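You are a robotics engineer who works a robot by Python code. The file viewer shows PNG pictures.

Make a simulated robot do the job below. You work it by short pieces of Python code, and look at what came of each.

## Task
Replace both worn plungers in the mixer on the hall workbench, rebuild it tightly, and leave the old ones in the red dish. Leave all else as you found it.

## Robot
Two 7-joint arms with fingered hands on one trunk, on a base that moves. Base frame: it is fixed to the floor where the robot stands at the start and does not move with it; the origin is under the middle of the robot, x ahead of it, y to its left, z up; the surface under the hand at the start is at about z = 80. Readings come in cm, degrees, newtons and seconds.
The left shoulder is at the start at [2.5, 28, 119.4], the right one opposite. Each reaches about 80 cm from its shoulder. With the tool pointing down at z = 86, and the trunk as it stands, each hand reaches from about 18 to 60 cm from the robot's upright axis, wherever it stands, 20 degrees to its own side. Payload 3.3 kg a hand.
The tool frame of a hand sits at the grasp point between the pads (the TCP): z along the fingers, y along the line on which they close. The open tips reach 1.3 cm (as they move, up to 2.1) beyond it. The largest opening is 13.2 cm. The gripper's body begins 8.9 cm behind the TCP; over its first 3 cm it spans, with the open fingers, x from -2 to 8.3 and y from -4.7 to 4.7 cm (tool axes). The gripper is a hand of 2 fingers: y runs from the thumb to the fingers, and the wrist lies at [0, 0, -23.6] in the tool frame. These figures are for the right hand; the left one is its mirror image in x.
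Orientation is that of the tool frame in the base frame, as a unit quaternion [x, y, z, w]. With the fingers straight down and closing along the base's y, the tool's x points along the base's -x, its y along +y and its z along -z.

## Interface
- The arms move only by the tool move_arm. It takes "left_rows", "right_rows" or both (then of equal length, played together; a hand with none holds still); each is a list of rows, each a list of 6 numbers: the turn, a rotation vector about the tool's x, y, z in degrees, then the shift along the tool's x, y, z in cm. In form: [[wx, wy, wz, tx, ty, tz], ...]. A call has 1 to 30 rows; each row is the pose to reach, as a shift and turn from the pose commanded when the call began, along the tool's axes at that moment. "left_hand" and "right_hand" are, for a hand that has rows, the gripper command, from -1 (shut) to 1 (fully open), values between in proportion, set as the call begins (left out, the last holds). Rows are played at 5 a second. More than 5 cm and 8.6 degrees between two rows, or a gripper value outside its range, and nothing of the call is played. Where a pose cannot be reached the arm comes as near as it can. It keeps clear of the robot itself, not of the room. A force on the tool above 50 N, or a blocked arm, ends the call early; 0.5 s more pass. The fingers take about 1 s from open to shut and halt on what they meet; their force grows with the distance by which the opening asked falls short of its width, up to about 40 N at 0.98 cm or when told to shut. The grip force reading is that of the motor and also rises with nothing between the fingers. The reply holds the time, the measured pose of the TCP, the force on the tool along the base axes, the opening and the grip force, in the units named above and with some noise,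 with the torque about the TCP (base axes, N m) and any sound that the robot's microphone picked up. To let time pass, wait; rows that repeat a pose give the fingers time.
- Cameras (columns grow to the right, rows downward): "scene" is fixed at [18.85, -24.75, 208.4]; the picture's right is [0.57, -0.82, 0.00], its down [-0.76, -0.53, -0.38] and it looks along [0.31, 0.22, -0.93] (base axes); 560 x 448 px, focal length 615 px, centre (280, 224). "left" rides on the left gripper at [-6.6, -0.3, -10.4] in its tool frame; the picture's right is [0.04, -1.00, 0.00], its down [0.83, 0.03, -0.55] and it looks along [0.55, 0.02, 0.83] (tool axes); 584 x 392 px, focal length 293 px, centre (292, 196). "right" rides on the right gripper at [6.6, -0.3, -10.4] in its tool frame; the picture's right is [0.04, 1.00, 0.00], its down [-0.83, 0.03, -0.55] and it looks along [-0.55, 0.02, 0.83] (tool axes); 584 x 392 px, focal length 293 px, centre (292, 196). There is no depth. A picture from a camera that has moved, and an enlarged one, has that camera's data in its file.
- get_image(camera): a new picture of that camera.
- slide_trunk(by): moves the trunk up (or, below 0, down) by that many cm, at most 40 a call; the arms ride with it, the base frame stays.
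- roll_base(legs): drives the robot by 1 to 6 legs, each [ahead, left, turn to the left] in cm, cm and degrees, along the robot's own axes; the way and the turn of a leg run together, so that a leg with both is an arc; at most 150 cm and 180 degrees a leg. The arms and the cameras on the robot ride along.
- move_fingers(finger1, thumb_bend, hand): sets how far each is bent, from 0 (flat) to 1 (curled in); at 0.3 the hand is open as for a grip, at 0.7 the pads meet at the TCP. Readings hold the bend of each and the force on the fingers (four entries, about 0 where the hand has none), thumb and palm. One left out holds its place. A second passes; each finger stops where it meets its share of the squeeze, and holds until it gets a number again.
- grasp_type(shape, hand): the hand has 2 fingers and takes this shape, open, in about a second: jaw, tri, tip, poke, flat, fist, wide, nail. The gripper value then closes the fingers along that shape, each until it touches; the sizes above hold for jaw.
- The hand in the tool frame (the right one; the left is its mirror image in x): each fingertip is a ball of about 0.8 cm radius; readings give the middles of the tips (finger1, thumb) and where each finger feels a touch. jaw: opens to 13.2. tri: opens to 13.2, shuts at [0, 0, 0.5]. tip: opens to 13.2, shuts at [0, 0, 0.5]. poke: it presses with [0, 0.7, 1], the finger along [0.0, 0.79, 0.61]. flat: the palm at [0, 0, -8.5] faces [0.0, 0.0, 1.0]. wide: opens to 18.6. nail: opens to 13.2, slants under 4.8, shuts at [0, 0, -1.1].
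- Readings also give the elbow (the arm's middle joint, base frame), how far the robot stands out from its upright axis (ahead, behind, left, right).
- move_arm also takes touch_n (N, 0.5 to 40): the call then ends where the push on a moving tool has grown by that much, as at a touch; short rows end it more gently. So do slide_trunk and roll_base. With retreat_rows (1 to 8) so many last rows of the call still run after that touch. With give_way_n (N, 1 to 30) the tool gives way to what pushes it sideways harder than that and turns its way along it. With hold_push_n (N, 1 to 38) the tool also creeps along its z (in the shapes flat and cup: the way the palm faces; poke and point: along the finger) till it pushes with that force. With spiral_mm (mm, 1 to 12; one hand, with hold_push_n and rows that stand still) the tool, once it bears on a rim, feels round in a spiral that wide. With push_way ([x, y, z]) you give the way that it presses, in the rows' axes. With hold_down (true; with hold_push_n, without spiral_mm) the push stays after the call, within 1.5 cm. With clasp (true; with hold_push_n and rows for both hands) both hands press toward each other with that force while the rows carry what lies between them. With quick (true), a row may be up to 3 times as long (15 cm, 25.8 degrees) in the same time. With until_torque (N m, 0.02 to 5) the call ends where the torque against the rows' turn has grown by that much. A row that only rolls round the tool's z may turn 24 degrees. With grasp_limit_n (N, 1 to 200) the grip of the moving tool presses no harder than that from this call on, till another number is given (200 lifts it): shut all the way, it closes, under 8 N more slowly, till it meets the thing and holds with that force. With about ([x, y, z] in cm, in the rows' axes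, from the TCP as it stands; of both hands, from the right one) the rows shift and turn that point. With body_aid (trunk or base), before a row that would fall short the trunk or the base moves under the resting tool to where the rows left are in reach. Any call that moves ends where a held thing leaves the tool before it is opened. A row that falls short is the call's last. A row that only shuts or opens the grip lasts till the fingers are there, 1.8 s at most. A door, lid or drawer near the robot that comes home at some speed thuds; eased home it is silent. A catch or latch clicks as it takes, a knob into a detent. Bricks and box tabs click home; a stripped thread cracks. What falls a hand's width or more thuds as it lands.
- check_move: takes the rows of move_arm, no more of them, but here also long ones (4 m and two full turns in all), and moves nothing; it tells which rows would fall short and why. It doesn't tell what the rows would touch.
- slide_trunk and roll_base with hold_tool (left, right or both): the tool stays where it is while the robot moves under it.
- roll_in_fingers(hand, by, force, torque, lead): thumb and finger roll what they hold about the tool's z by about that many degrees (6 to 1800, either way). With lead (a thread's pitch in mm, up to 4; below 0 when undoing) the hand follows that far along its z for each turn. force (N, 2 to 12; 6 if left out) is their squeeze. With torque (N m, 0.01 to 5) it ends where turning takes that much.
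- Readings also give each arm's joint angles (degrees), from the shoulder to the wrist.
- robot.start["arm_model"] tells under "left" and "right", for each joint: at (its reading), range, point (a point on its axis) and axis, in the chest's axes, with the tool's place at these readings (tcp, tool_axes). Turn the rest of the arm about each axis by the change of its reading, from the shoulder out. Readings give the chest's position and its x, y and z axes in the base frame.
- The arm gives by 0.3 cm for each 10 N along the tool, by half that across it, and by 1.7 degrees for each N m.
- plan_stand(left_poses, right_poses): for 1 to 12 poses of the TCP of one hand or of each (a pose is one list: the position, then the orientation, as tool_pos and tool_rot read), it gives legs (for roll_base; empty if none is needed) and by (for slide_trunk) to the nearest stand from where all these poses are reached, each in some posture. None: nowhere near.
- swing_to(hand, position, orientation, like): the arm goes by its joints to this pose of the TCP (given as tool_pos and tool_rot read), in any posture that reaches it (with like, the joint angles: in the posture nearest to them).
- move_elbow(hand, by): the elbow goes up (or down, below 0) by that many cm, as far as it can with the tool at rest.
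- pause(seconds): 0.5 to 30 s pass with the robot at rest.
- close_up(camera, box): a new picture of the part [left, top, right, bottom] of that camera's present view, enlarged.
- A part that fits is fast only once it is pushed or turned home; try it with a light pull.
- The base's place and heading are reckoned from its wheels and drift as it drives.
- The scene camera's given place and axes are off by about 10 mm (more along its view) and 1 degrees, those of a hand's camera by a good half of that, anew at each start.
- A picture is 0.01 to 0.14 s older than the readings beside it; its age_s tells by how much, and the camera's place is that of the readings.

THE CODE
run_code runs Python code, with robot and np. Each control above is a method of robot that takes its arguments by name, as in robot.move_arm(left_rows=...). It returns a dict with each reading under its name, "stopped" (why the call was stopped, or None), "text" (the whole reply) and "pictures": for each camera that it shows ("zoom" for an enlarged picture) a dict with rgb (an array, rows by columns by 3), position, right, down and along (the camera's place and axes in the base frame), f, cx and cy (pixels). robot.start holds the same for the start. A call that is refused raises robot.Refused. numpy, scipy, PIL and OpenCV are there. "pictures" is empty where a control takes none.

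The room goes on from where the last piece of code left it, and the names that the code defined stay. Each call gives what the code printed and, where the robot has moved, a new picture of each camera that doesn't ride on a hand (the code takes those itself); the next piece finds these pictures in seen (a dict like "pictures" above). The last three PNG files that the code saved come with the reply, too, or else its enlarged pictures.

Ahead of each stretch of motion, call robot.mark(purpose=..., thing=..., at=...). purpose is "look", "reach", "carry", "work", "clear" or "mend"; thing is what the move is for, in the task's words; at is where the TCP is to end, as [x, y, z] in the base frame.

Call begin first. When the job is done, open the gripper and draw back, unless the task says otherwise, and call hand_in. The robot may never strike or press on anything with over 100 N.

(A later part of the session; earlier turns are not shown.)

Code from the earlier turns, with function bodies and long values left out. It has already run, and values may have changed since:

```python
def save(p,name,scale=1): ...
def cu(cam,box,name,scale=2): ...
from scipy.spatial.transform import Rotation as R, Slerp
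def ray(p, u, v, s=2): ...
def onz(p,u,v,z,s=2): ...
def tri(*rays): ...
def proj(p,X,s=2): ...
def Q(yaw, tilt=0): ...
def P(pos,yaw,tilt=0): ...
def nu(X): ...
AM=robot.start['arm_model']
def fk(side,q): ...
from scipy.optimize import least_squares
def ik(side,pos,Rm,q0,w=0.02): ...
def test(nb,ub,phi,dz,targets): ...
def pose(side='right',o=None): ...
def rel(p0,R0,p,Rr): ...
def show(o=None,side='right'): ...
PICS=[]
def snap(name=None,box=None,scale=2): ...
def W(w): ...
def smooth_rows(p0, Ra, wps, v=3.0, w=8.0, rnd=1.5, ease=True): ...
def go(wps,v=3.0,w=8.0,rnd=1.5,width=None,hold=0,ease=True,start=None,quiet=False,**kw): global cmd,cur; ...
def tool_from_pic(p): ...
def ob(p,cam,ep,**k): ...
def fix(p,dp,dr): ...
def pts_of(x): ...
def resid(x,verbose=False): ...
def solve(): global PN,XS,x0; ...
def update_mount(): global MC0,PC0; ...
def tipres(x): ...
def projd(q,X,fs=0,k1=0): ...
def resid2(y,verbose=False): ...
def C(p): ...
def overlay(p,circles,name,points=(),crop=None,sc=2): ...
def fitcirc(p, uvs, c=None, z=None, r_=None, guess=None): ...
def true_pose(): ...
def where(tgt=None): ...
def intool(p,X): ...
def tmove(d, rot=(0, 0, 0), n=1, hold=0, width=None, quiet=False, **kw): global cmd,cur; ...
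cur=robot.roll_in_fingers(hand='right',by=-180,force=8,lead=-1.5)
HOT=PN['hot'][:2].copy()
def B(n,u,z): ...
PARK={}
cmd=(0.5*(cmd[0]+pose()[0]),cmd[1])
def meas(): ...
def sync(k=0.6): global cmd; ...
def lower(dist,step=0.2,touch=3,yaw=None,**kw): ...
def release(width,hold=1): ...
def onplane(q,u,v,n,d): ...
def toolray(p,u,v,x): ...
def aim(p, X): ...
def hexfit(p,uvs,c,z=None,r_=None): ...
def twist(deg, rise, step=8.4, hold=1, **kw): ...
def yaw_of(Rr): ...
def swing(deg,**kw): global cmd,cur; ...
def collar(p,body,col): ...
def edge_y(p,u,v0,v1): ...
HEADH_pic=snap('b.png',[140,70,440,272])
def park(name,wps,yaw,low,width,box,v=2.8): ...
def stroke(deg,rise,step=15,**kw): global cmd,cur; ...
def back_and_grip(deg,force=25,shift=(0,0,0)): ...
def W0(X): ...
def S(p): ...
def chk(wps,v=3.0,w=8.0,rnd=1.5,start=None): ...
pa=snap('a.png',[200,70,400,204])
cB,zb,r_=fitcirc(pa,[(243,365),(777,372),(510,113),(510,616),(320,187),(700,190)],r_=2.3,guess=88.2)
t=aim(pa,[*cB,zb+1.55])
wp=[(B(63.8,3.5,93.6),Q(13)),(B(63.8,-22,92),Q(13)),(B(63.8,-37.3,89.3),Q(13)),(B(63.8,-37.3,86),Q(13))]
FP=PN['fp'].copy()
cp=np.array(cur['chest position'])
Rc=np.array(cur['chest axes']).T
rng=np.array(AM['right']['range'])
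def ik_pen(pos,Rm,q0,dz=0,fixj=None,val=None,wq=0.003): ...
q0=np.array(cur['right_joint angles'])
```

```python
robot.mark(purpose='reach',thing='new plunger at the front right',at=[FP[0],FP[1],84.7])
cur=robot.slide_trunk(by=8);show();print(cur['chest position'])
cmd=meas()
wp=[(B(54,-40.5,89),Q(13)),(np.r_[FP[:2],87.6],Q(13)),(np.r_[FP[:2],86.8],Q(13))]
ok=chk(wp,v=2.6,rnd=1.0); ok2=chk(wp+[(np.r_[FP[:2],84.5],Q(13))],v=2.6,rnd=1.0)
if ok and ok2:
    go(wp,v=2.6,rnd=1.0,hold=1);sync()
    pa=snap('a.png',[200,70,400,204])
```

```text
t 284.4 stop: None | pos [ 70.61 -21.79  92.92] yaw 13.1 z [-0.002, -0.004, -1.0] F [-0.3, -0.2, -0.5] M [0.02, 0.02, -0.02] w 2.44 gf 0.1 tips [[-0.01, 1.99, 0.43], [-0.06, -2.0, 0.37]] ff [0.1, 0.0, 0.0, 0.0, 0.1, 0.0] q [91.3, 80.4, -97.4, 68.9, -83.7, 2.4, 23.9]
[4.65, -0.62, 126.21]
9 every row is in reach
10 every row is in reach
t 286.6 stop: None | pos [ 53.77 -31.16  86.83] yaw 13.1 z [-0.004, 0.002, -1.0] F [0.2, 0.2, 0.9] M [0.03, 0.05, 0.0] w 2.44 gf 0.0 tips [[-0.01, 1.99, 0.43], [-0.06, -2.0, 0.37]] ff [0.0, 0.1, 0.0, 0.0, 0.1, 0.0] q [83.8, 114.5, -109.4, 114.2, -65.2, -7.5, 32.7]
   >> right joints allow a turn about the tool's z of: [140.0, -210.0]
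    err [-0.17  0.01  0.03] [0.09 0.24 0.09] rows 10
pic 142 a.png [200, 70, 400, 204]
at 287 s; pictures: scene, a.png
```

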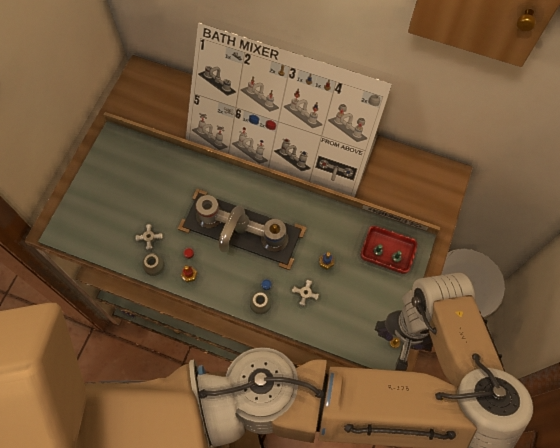

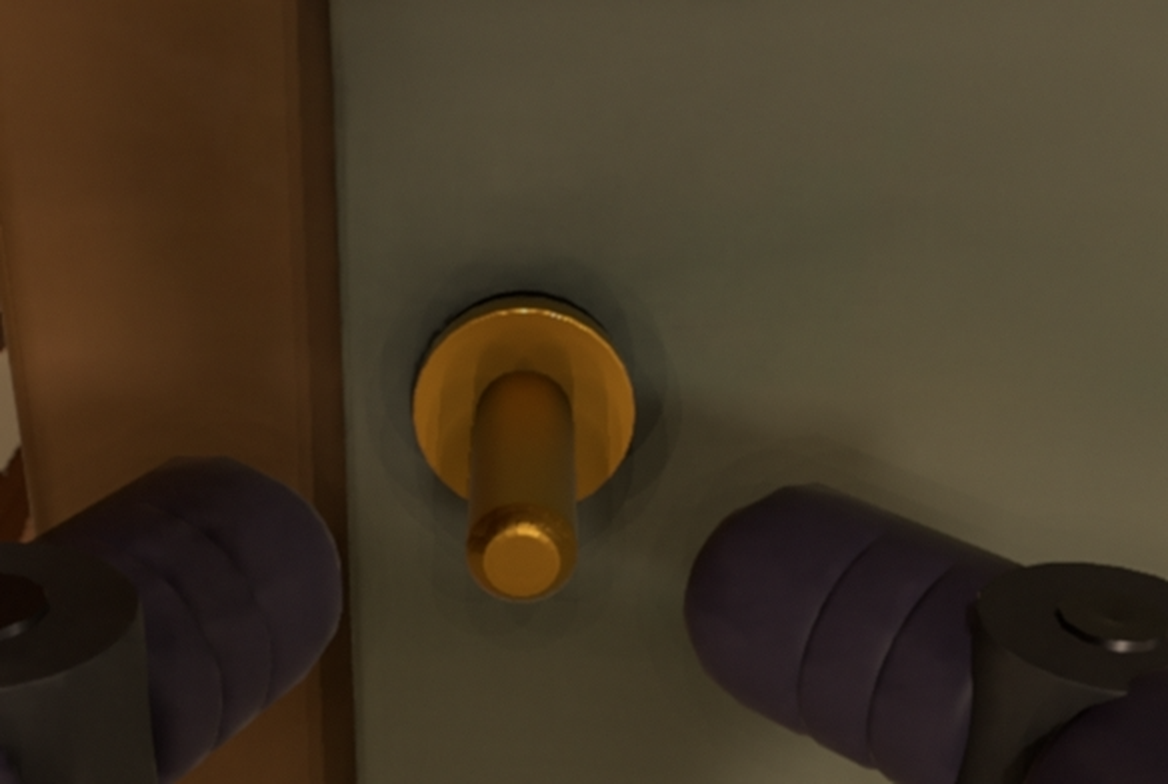

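```python
c1,z1_,_=fitcirc(pa,[(413,408),(635,414),(524,307),(467,498),(578,501)],r_=1.02,guess=82)
c2,z2_,_=fitcirc(pa,[(483,560),(560,562),(521,526),(521,597)],c=c1,guess=84.8)
c1b,_,_=fitcirc(pa,[(413,408),(635,414),(524,307),(467,498),(578,501)],z=81.85)
c3,z3_,_=fitcirc(pa,[(483,560),(560,562),(521,526),(521,597)],z=84.77)
cc=(c1+c1b+c3)/3
t=aim(pa,[*cc,84.65]);print(t)
go([(t,Q(13))],v=0.9,hold=1,touch_n=5)
assert not cur['stopped']
robot.mark(purpose='carry',thing='new plunger into the hot tap',at=[*HOT,89.7])
tmove([0,0,0],hold=1,width=0,grasp_limit_n=8)
pb=snap('a.png',[200,70,400,204])
wp=[(cmd[0]+[0,0,4],Q(13)),(B(52,-33,93),Q(13)),(B(63.8,-19,94),Q(13)),(B(63.8,3.5,94.2),Q(13)),(np.r_[HOT,93.6],Q(13)),(np.r_[HOT,92.2],Q(13))]
chk(wp,v=3.2,rnd=1.3)
wp2=[(cmd[0]+[0,0,4],Q(13)),(B(53,-28,95),Q(13)),(B(57,-9,101),Q(13)),(B(57.8,2,101),Q(13)),(np.r_[HOT,98.5],Q(13)),(np.r_[HOT,92.2],Q(13))]
chk(wp2,v=3.2,rnd=1.3)
```

```text
circle [ 54.44 -30.99] z 81.92 r 1.02 res [0.01, 0.0, -0.01, -0.01, 0.0]
circle [ 54.44 -30.99] z 84.87 r 0.31 res [0.01, -0.02, 0.01, 0.01]
circle [ 54.47 -30.99] z 81.85 r 1.02 res [0.01, 0.0, -0.01, -0.01, 0.0]
circle [ 54.49 -30.99] z 84.77 r 0.31 res [-0.01, -0.01, 0.01, 0.0]
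[ 54.43 -31.01  84.65]
t 288.0 stop: None | pos [ 54.43 -30.98  84.77] yaw 13.1 z [-0.004, 0.002, -1.0] F [-0.9, 0.9, 0.4] M [0.0, 0.01, -0.01] w 2.44 gf 0.1 tips [[-0.01, 1.99, 0.43], [-0.06, -2.0, 0.37]] ff [0.0, 0.0, 0.0, 0.0, 0.1, 0.0] q [83.6, 111.3, -114.8, 110.4, -59.5, -7.9, 31.6]
   >> right joints allow a turn about the tool's z of: [140.0, -200.0]
    err [-0.    0.03  0.12] [0.09 0.24 0.09] rows 5
t 289.6 stop: None | pos [ 54.45 -30.96  84.78] yaw 13.1 z [-0.004, 0.002, -1.0] F [-0.5, -0.5, -0.6] M [0.03, 0.03, 0.0] w 0.77 gf 8.4 tips [[-0.01, 1.1, 0.41], [0.04, -0.94, 0.39]] ff [6.3, 0.0, 0.1, 0.0, 6.3, 0.0] q [83.6, 111.3, -114.8, 110.5, -59.4, -7.9, 31.6]
   >> right joints allow a turn about the tool's z of: [140.0, -200.0]
pic 143 a.png [200, 70, 400, 204]
21 right hand would fall short: row 15, 16, 17, 18, 19, 20, 21 (row 15: joint 1, 2 at its end (1 is at the shoulder); short by 0.9 cm and 0.0 degrees; another posture of the arm reaches the last pose; with body_aid the robot looks for a place from which the rows are in reach)
21 right hand would fall short: row 17, 18, 19, 20, 21 (row 17: joint 1, 2 at its end (1 is at the shoulder); short by 2.9 cm and 0.0 degrees; another posture of the arm reaches the last pose; with body_aid the robot looks for a place from which the rows are in reach)
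at 290 s; pictures: scene, a.png
```

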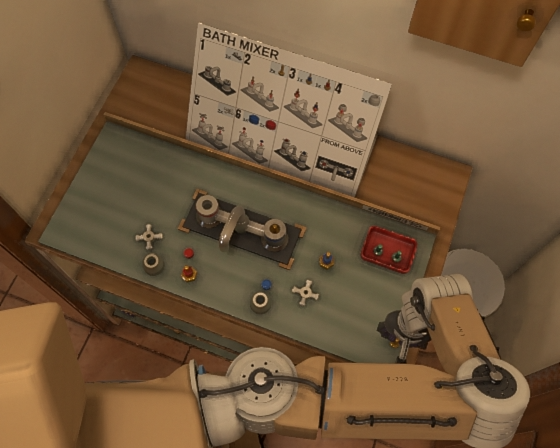

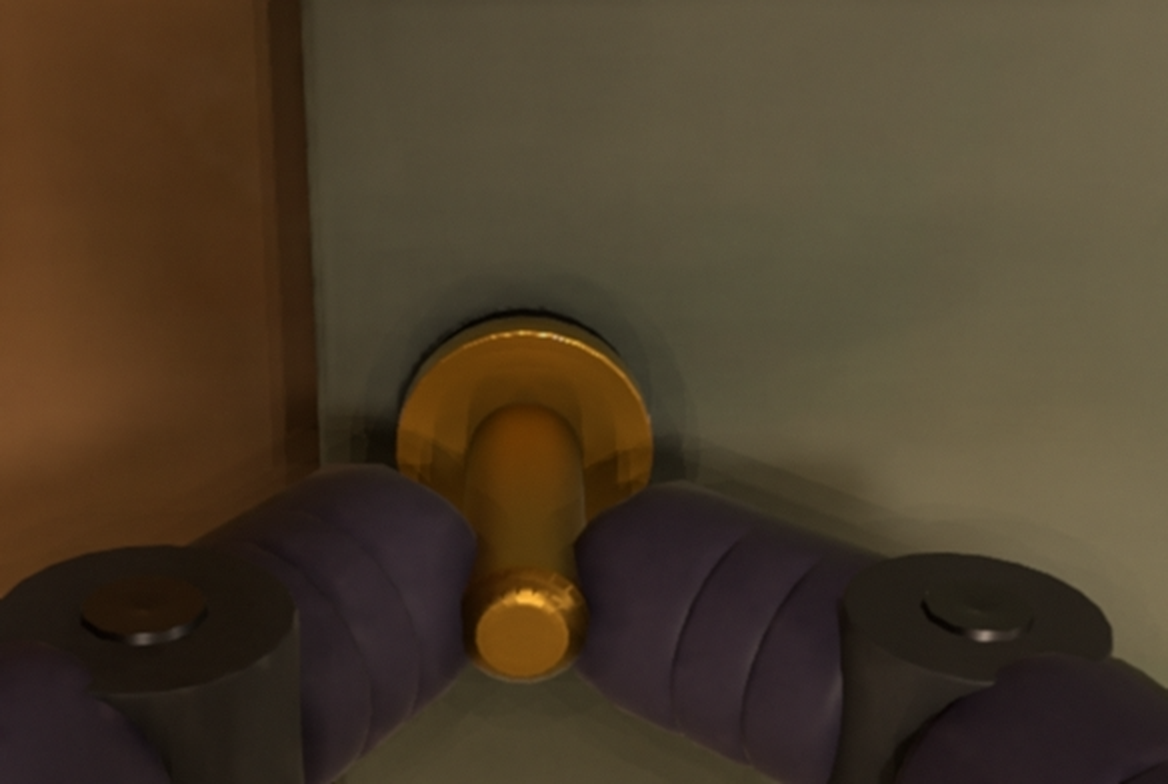

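```python
tail=[(B(63.8,3.5,93.6),Q(13)),(np.r_[HOT,93.4],Q(13)),(np.r_[HOT,92.2],Q(13))]
cands={
 'a':[(cmd[0]+[0,0,2],Q(13)),(B(55,-39,88),Q(13)),(B(61,-29,89.5),Q(13)),(B(63.8,-19,92),Q(13))]+tail,
 'b':[(cmd[0]+[0,0,1.5],Q(13)),(B(53,-33,86.5),Q(13)),(B(58,-29,88),Q(13)),(B(63.8,-25,90),Q(13)),(B(63.8,-17,93),Q(13))]+tail,
 'c':[(cmd[0]+[0,0,3],Q(13)),(B(63,-38,90.5),Q(13)),(B(63.8,-22,92),Q(13))]+tail,
 'd':[(cmd[0]+[0,0,3],Q(13)),(B(47,-27,88.5),Q(13)),(B(47,-12,90),Q(13)),(B(44.5,-3,93),Q(13)),(B(48,5,93.5),Q(13)),(np.r_[HOT,93.4],Q(13)),(np.r_[HOT,92.2],Q(13))],
}
for k,wp in cands.items():
    print(k);chk(wp,v=3.0,rnd=1.3)
```

```text
a
22 every row is in reach
b
22 every row is in reach
c
24 every row is in reach
d
22 every row is in reach
at 290 s; pictures: scene
```

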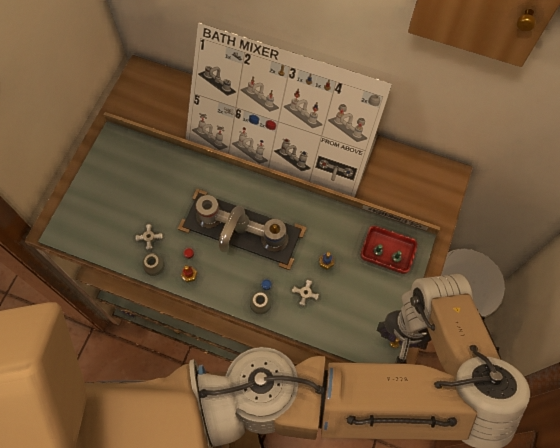

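```python
go(cands['a'][:4],v=3.0,rnd=1.3)
assert chk(tail,v=3.0,rnd=1.3) and cur['right_gripper_width']>0.45
go(tail,v=3.0,rnd=1.3,hold=1);sync()
pa=snap('a.png',[200,50,400,184])
```

```text
t 292.7 stop: None | pos [66.54 -4.07 92.2 ] yaw 13.0 z [0.002, -0.002, -1.0] F [-0.1, -0.2, 0.8] M [0.04, -0.04, -0.01] w 0.67 gf 7.8 tips [[-0.01, 1.1, 0.41], [0.04, -0.94, 0.39]] ff [6.5, 0.0, 0.0, 0.0, 6.5, 0.0] q [100.3, 58.8, -114.5, 81.0, -74.5, 7.1, 57.5]
   >> right joints allow a turn about the tool's z of: [120.0, -240.0]
    err [ 0.09 -0.09  0.2 ] [-0.1  -0.13 -0.03] rows 13
11 every row is in reach
t 295.9 stop: None | pos [55.33 17.6  92.31] yaw 13.0 z [0.001, 0.006, -1.0] F [-0.5, -0.5, -0.1] M [0.01, -0.03, 0.01] w 0.74 gf 7.8 tips [[-0.01, 1.1, 0.41], [-0.01, -0.96, 0.45]] ff [6.8, 0.0, 0.0, 0.0, 6.9, 0.1] q [97.8, 20.8, -113.8, 67.9, -72.3, 13.8, 83.1]
   >> right joints allow a turn about the tool's z of: [90.0, -270.0]
    err [ 0.03 -0.05  0.11] [ 0.35 -0.07 -0.03] rows 12
pic 145 a.png [200, 50, 400, 184]
at 296 s; pictures: scene, a.png
```

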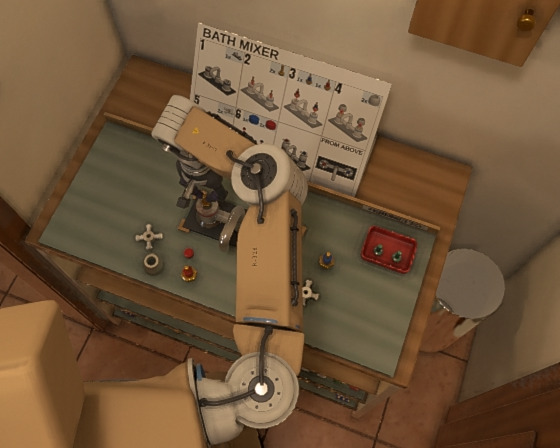

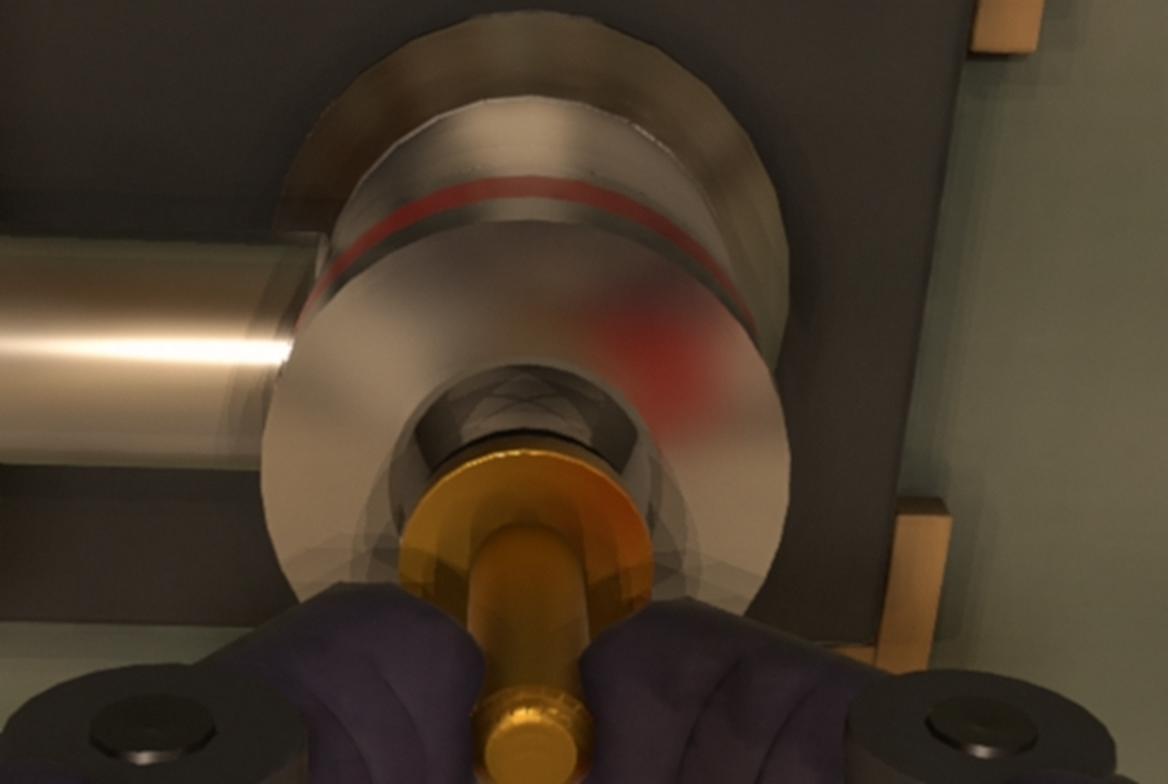

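```python
cB,zb,_=fitcirc(pa,[(261,465),(790,475),(527,220),(335,295),(720,300),(300,600),(747,613)],z=88.15)
pt,_=tool_from_pic(pa)
fitcirc(pa,[(399,565),(654,568),(526,449),(440,482),(615,486)],r_=1.02,guess=89.3)
cD,zd,_=fitcirc(pa,[(399,565),(654,568),(526,449),(440,482),(615,486)],z=pt[2]-2.85)
dxy=cB-cD;print('shift',dxy)
assert np.linalg.norm(dxy)<0.4
t=cmd[0]+np.r_[dxy,0]
go([(t+[0,0,-0.3],Q(13)),(np.r_[t[:2],89.3],Q(13))],v=0.25,rnd=0.1,ease=False,touch_n=2.5)
pb=snap('b.png',[200,70,400,204])
```

```text
circle [55.19 17.67] z 88.15 r 2.31 res [0.0, -0.01, -0.01, 0.01, -0.0, -0.01, 0.01]
circle [55.25 17.68] z 89.69 r 1.02 res [-0.0, 0.0, 0.01, -0.0, -0.01]
circle [55.3  17.69] z 89.58 r 1.03 res [-0.0, 0.0, 0.01, -0.0, -0.01]
shift [-0.11 -0.03]
t 299.2 stop: stopped in row 13 (right hand): the force on the tool changed by as much as was asked; the commanded pose now lies on the row's line, as far along as the tool got | pos [55.34 17.5  89.62] yaw 13.0 z [0.001, 0.006, -1.0] F [-0.6, -0.2, 0.7] M [-0.02, 0.0, 0.02] w 0.76 gf 7.7 tips [[-0.01, 1.1, 0.41], [-0.01, -0.96, 0.45]] ff [6.9, 0.0, 0.1, 0.1, 6.8, 0.0] q [94.2, 20.4, -114.3, 66.1, -69.7, 12.0, 82.4]
   >> right joints allow a turn about the tool's z of: [100.0, -270.0]
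   >> stopped in row 13 (right hand): the force on the tool changed by as much as was asked; the commanded pose now lies on the row's line, as far along as the tool got
    err [ 0.15 -0.1   0.32] [ 0.35 -0.07 -0.03] rows 13
pic 146 b.png [200, 70, 400, 204]
at 299 s; pictures: scene, b.png
```

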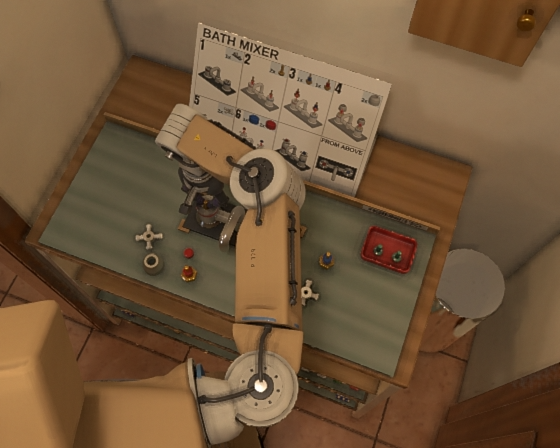

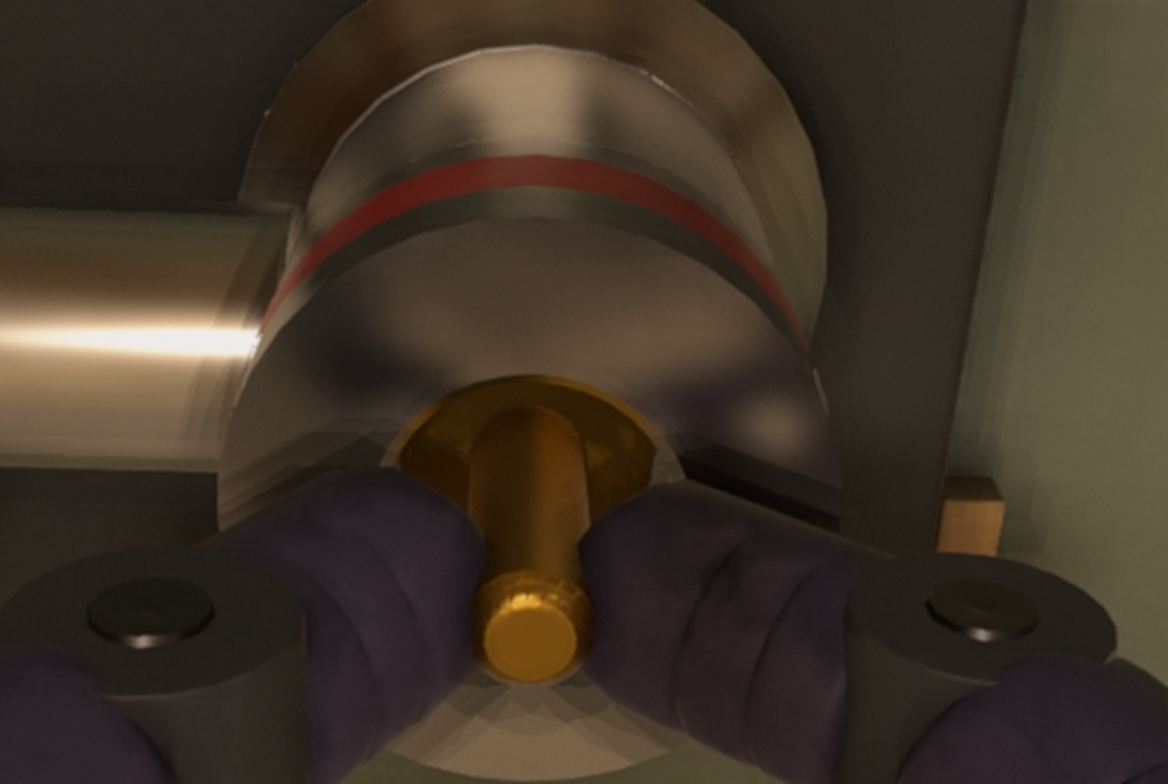

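```python
sync(0.5)
robot.mark(purpose='clear',thing='new plunger in the hot tap',at=list(cmd[0]))
tmove([0,0,-0.1],hold=1,width=2.4)
pb=snap('b.png',[200,70,400,204])
HH=PARK['head_hot'][0]
_,zh,rh,ah=hexfit(HEADH_pic,[(416,350),(557,260),(717,328),(440,492),(719,477)],None,z=83.45)
robot.mark(purpose='reach',thing='hot headgear on the mat',at=list(HH))
wp=[(cmd[0]+[0,0,3.6],Q(13)),(B(50,4.4,93.6),Q(15)),(np.r_[HH[:2],93.2],Q(16.5))]
assert chk(wp,rnd=1.0)
go(wp,rnd=1.0,width=4.4)
cur=robot.slide_trunk(by=-6.5);show();print(cur['chest position']);cmd=meas()
pa=snap('a.png',[170,40,430,215])
```

```text
t 300.4 stop: None | pos [55.22 17.58 89.75] yaw 13.0 z [0.002, 0.004, -1.0] F [0.6, 0.0, 0.2] M [0.0, 0.0, -0.01] w 2.53 gf 0.1 tips [[0.02, 2.04, 0.48], [-0.03, -1.95, 0.39]] ff [0.0, 0.0, 0.0, 0.0, 0.0, 0.0] q [94.3, 20.2, -114.3, 65.8, -69.8, 12.1, 82.3]
   >> right joints allow a turn about the tool's z of: [100.0, -270.0]
pic 148 b.png [200, 70, 400, 204]
circle [41.84 12.88] z 83.45 r 1.70 res [0.01, -0.01, 0.01, -0.0, -0.0]
corners [-101.18 -160.48  139.91  -42.16   79.  ] -> corner dir 19.0; grip yaw (flats) 19.0 mod 60
7 every row is in reach
t 302.1 stop: None | pos [41.7  12.93 93.32] yaw 16.3 z [0.007, -0.007, -1.0] F [0.9, -0.5, -0.3] M [0.0, 0.01, 0.0] w 4.49 gf 0.0 tips [[0.0, 3.05, 0.5], [0.0, -2.99, 0.47]] ff [0.0, 0.0, 0.0, 0.0, 0.0, 0.0] q [103.2, 22.6, -112.7, 110.0, -69.9, 4.8, 117.7]
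   >> right joints allow a turn about the tool's z of: [50.0, -300.0]
    err [-0.02  0.03  0.12] [-0.4  -0.41 -0.17] rows 7
t 303.5 stop: None | pos [41.54 13.09 86.87] yaw 16.4 z [-0.001, -0.006, -1.0] F [0.0, 0.0, 0.2] M [-0.06, 0.0, -0.01] w 4.49 gf 0.0 tips [[0.0, 3.05, 0.5], [0.0, -2.99, 0.47]] ff [0.1, 0.1, 0.0, 0.0, 0.0, 0.0] q [93.5, 25.1, -97.0, 108.7, -83.9, -0.2, 115.3]
[4.65, -0.22, 119.38]
pic 150 a.png [170, 40, 430, 215]
at 303 s; pictures: scene, b.png, a.png
```

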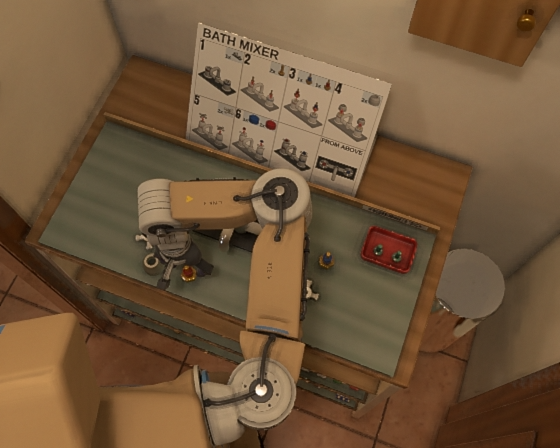

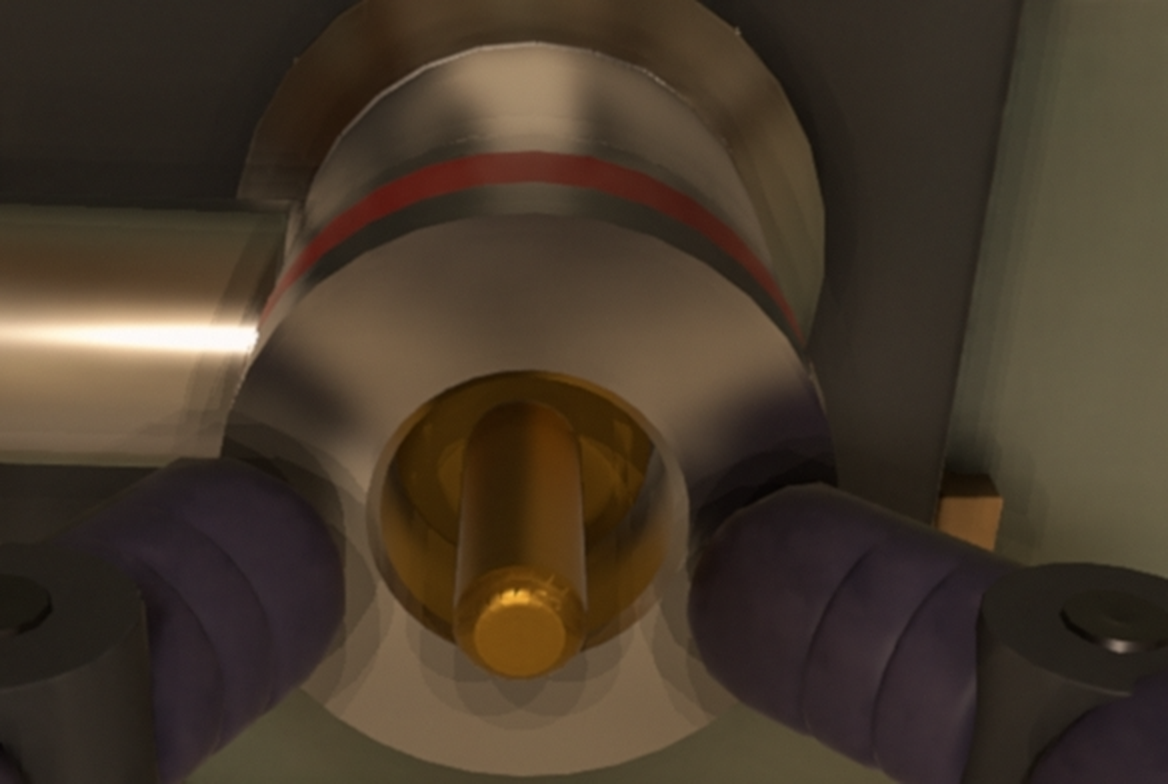

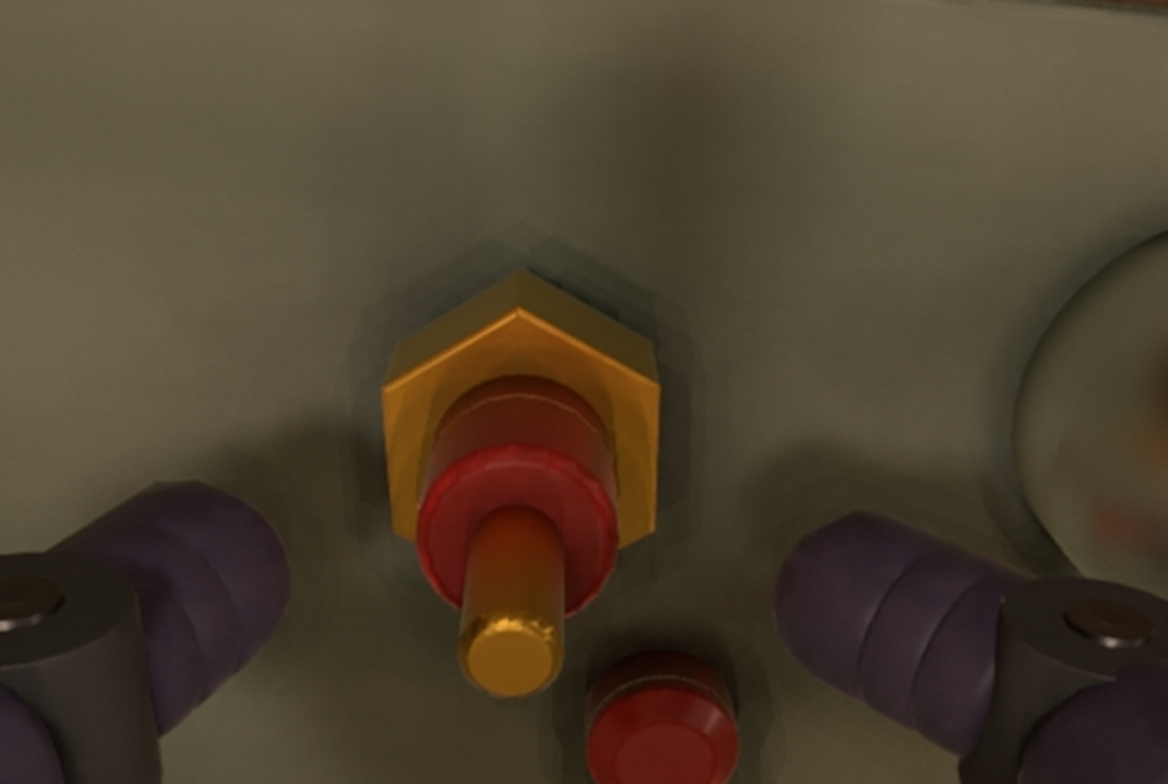

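```python
c,zh,rh,ah=hexfit(pa,[(382,390),(519,307),(661,386),(393,534),(655,531)],None,z=83.45)
t=aim(pa,[*c,83.45]);print(t)
yg=ah%60
go([(t+[0,0,1.0],Q(yg)),(t,Q(yg))],v=1.4,rnd=0.5,hold=1)
robot.mark(purpose='carry',thing='hot headgear onto the hot tap',at=[*HOT,90.3])
tmove([0,0,0],hold=1,width=0,grasp_limit_n=25)
pb=snap('b.png',[170,70,430,245])
sync(0.4);HZ=cmd[0][2];print(HZ)
wp=[(cmd[0]+[0,0,6],Q(yg+10)),(B(47,5,94.5),Q(70)),(np.r_[HOT,94.5],Q(140)),(np.r_[HOT,93.0],Q(150))]
assert chk(wp,v=2.6,w=8.3,rnd=1.0)
go(wp,v=2.6,w=8.3,rnd=1.0,hold=1);sync()
pa=snap('a.png',[170,50,430,225])
```

```text
circle [41.77 12.84] z 83.45 r 1.69 res [-0.01, 0.0, 0.01, 0.01, -0.01]
corners [-100.77 -161.11  138.89  -41.33   79.27] -> corner dir 19.0; grip yaw (flats) 19.0 mod 60
[41.7  12.89 83.48]
t 304.8 stop: None | pos [41.8  12.83 83.46] yaw 18.9 z [0.003, -0.004, -1.0] F [-0.9, -0.5, -0.8] M [0.03, 0.0, -0.04] w 4.49 gf 0.0 tips [[0.0, 3.05, 0.5], [0.0, -2.99, 0.47]] ff [0.0, 0.0, 0.0, 0.0, 0.1, 0.1] q [94.2, 24.2, -107.3, 107.5, -73.9, -2.6, 111.8]
   >> right joints allow a turn about the tool's z of: [60.0, -290.0]
    err [ 0.1  -0.06 -0.02] [-0.21 -0.15 -0.1 ] rows 5
t 306.2 stop: None | pos [41.81 12.84 83.43] yaw 18.9 z [0.002, -0.002, -1.0] F [0.6, 0.6, 0.3] M [0.02, 0.0, -0.02] w 3.15 gf 25.0 tips [[-0.05, 2.21, 0.38], [-0.01, -2.16, 0.37]] ff [21.7, 0.0, 0.0, 0.0, 21.7, 0.0] q [94.1, 24.2, -107.3, 107.5, -73.9, -2.7, 111.8]
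   >> right joints allow a turn about the tool's z of: [60.0, -290.0]
pic 151 b.png [170, 70, 430, 245]
83.4583641294163
18 every row is in reach
t 310.4 stop: None | pos [55.27 17.6  92.94] yaw 150.0 z [0.0, 0.0, -1.0] F [-0.4, -0.4, -2.4] M [0.02, -0.02, -0.03] w 3.11 gf 24.7 tips [[-0.05, 2.21, 0.38], [-0.01, -2.0, 0.36]] ff [22.5, 0.1, 0.1, 0.1, 22.5, 0.0] q [115.0, 18.6, -128.4, 75.7, -65.5, 28.6, -45.8]
   >> right joints allow a turn about the tool's z of: [230.0, -130.0]
    err [-0.03 -0.05 -0.06] [-0.   -0.   -0.02] rows 19
pic 154 a.png [170, 50, 430, 225]
at 310 s; pictures: scene, b.png, a.png
```

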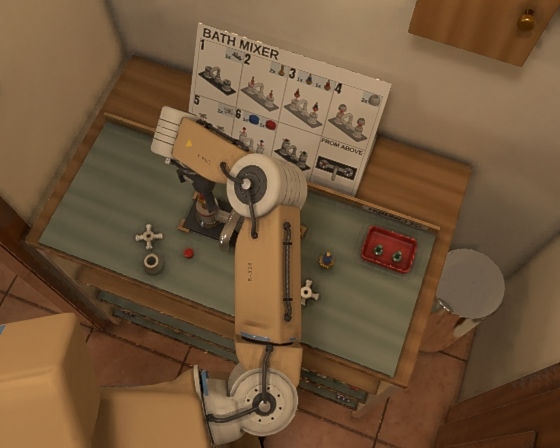

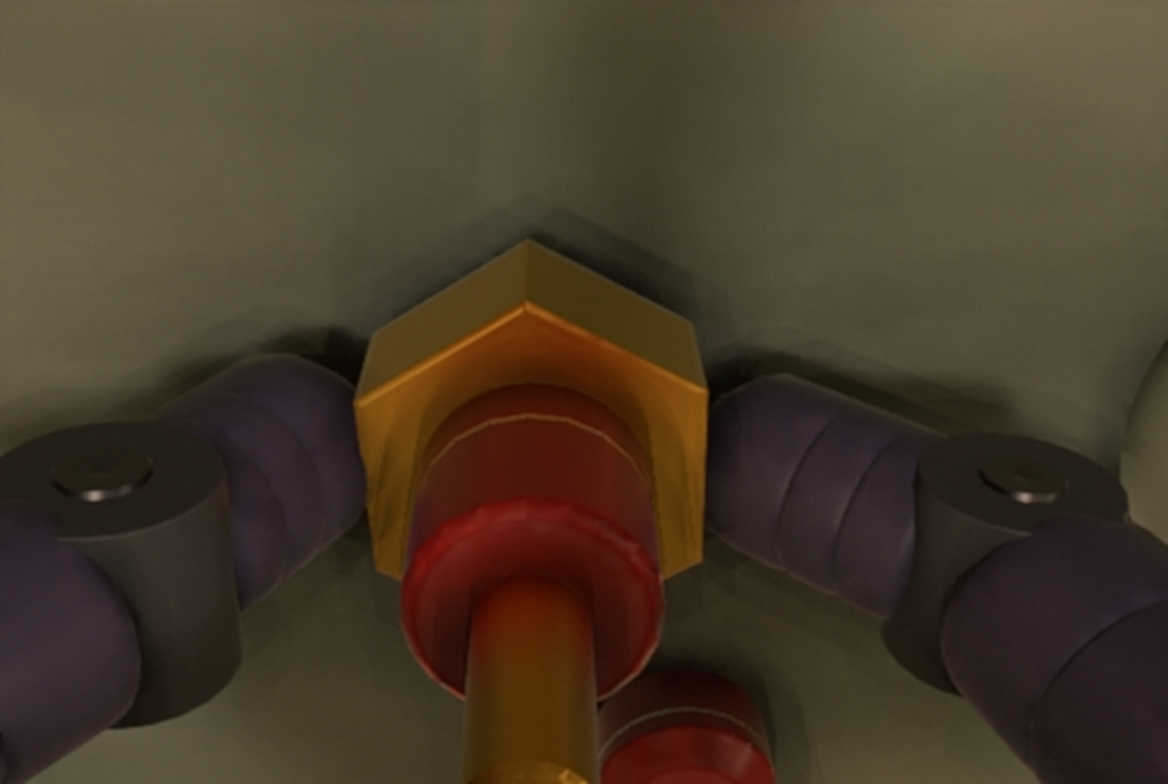

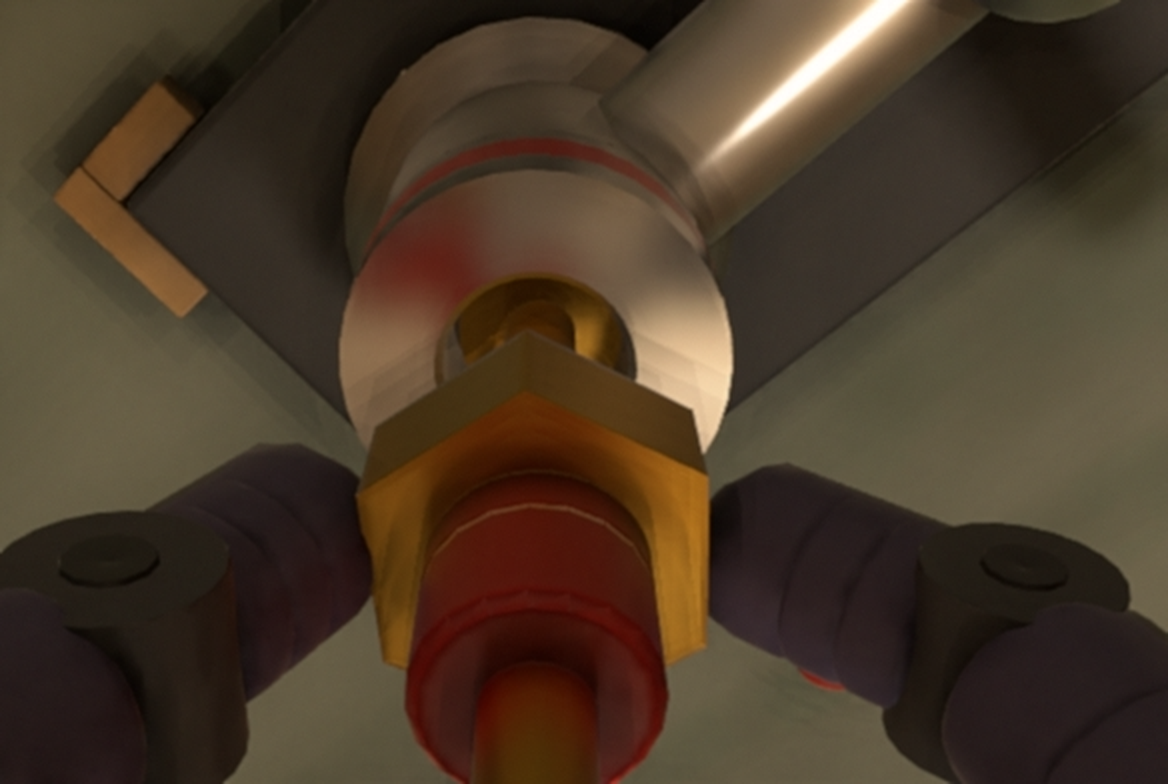

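```python
pt,_=tool_from_pic(pa)
cB,zb,_=fitcirc(pa,[(339,352),(733,356),(536,169),(395,225),(675,222),(362,445),(705,455)],z=88.15)
fitcirc(pa,[(339,352),(733,356),(536,169),(395,225),(675,222),(362,445),(705,455)],r_=2.3,guess=88)
cH,zh,_,ah=hexfit(pa,[(357,494),(526,392),(708,476),(383,662),(707,647)],None,z=pt[2]+0.0)
fitcirc(pa,[(404,695),(668,692),(536,590)],r_=1.0,z=pt[2]+1.85)
dxy=cB-cH;print('shift',dxy,pt)
assert np.linalg.norm(dxy)<0.4
t=cmd[0]+np.r_[dxy,0]
go([(t+[0,0,-0.3],Q(150)),(np.r_[t[:2],89.9],Q(150))],v=0.25,rnd=0.1,ease=False,touch_n=4)
pb=snap('b.png',[170,70,430,245])
```

```text
circle [55.12 17.47] z 88.15 r 2.30 res [0.0, -0.01, -0.01, -0.0, 0.01, 0.0, -0.0]
circle [55.11 17.47] z 88.13 r 2.30 res [0.0, -0.01, -0.01, -0.0, 0.01, 0.0, -0.0]
circle [55.08 17.44] z 92.81 r 1.70 res [0.01, -0.01, 0.0, -0.01, 0.0]
corners [  34.62  -25.04  -84.53   94.65 -144.74] -> corner dir -25.0; grip yaw (flats) 35.0 mod 60
circle [55.03 17.48] z 94.66 r 1.00 res [0.0, 0.0, -0.0]
shift [0.04 0.03] [55.14 17.44 92.81]
t 313.9 stop: stopped in row 13 (right hand): the force on the tool changed by as much as was asked; the commanded pose now lies on the row's line, as far along as the tool got | pos [55.28 17.79 90.13] yaw 149.9 z [0.0, 0.0, -1.0] F [-2.1, 0.4, -0.4] M [-0.01, 0.03, -0.03] w 3.08 gf 25.3 tips [[-0.05, 2.21, 0.38], [-0.01, -2.1, 0.5]] ff [23.3, 0.0, 0.0, 0.0, 22.5, 0.0] q [109.4, 19.4, -124.9, 73.8, -66.5, 23.9, -47.4]
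   >> right joints allow a turn about the tool's z of: [230.0, -130.0]
   >> stopped in row 13 (right hand): the force on the tool changed by as much as was asked; the commanded pose now lies on the row's line, as far along as the tool got
    err [-0.01  0.19  0.23] [-0.   -0.   -0.13] rows 13
pic 155 b.png [170, 70, 430, 245]
at 314 s; pictures: scene, b.png
```

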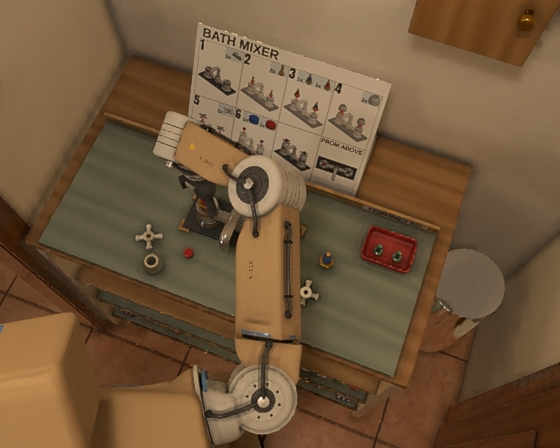

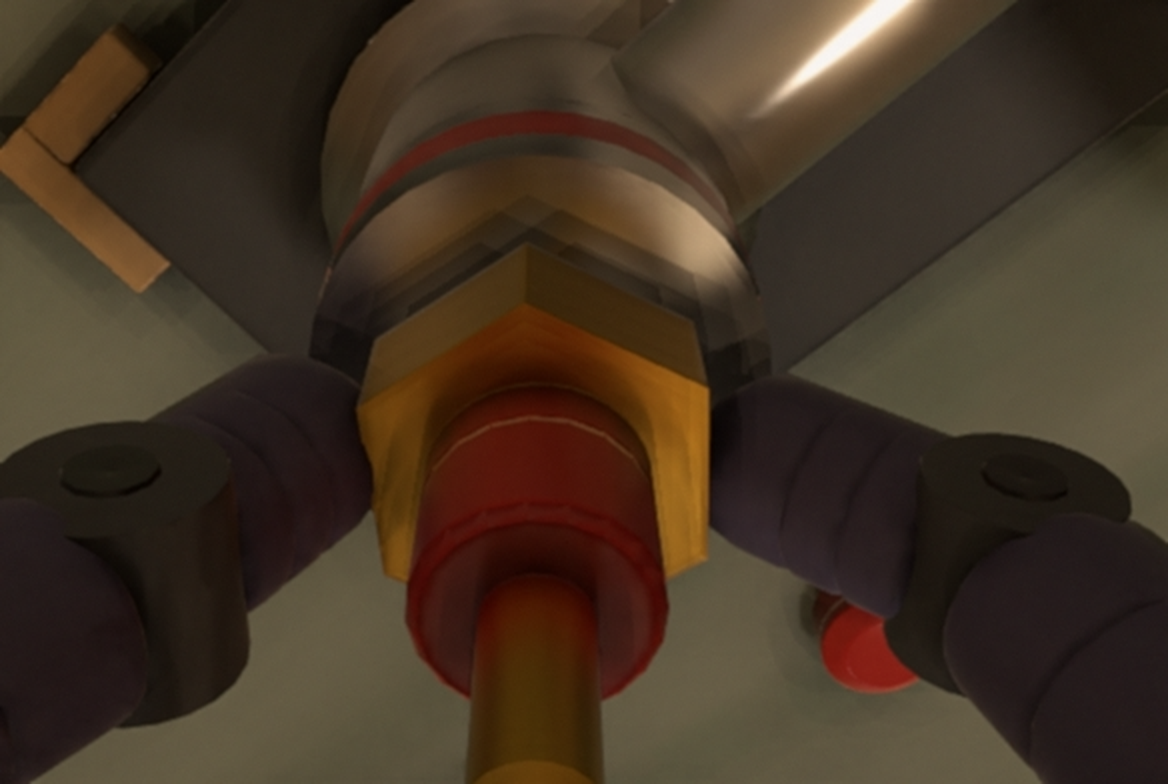

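```python
sync(0.5)
robot.mark(purpose='work',thing='screw in the hot headgear',at=[*HOT,89.65])
tmove([0,0,0.1],rot=(0,0,8),n=1,quiet=True)
stroke(-202,-0.115,step=12,until_torque=0.25)
pb=snap('b.png',[170,70,430,245])
```

```text
t 318.5 stop: None | pos [55.3  17.61 89.88] yaw -60.3 z [-0.002, -0.003, -1.0] F [-2.9, -0.5, 4.3] M [0.02, 0.0, 0.0] w 3.07 gf 24.9 tips [[-0.05, 2.21, 0.38], [0.07, -2.04, 0.38]] ff [22.6, 0.0, 0.0, 0.0, 25.2, 0.0] q [103.8, 21.1, -112.9, 69.7, -76.8, 17.1, 156.6]
   >> right joints allow a turn about the tool's z of: [20.0, -340.0]
pic 157 b.png [170, 70, 430, 245]
at 318 s; pictures: scene, b.png
```

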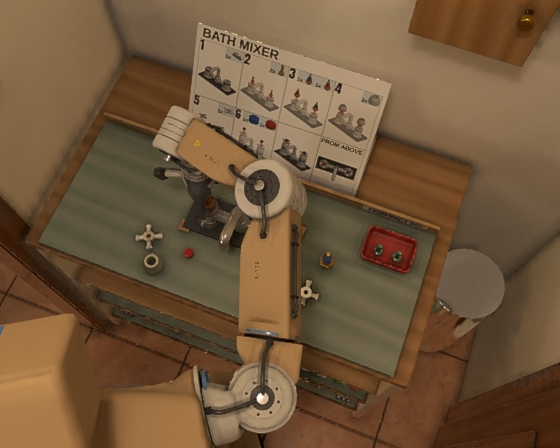

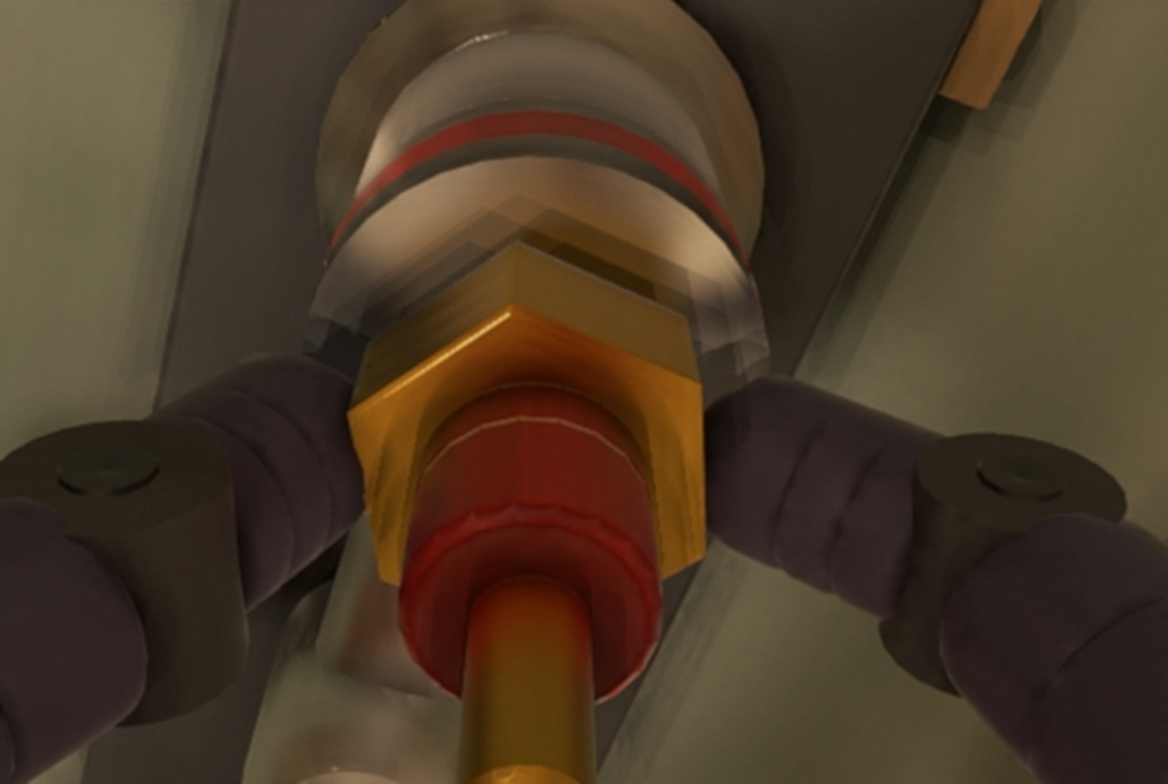

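```python
collar(PICS[155],[(538,155),(420,189),(670,195),(332,262),(752,275)],[(405,606),(669,604),(537,502)])
_,zc,_=collar(pb,[(535,156),(420,187),(665,197),(328,265),(750,280)],[(399,602),(663,606),(531,504)])
z_before=cmd[0][2]
tmove([0,0,-0.32],n=3,hold=2);print(cur.get('right_mean force'))
pc=snap('b.png',[170,70,430,245])
```

```text
circle [55.22 17.68] z 88.17 r 2.30 res [0.0, -0.03, -0.02, 0.04, 0.04]
circle [55.22 17.68] z 92.09 r 1.00 res [-0.01, -0.01, -0.0]
circle [55.32 17.56] z 88.17 r 2.30 res [0.02, -0.02, -0.02, 0.02, 0.02]
circle [55.32 17.56] z 91.93 r 1.00 res [-0.02, -0.01, -0.0]
t 319.5 stop: None | pos [55.26 17.54 90.01] yaw -60.3 z [-0.001, -0.006, -1.0] F [-2.9, 0.3, -3.1] M [-0.02, 0.01, 0.03] w 3.0 gf 25.6 tips [[-0.01, 2.07, 0.38], [-0.04, -2.1, 0.47]] ff [21.9, 0.0, 0.0, 0.1, 24.2, 0.0] q [105.7, 20.6, -117.0, 71.1, -73.6, 19.5, 158.5]
   >> right joints allow a turn about the tool's z of: [20.0, -340.0]
[-3.02, 0.25, -2.48]
pic 158 b.png [170, 70, 430, 245]
at 320 s; pictures: scene, b.png
```

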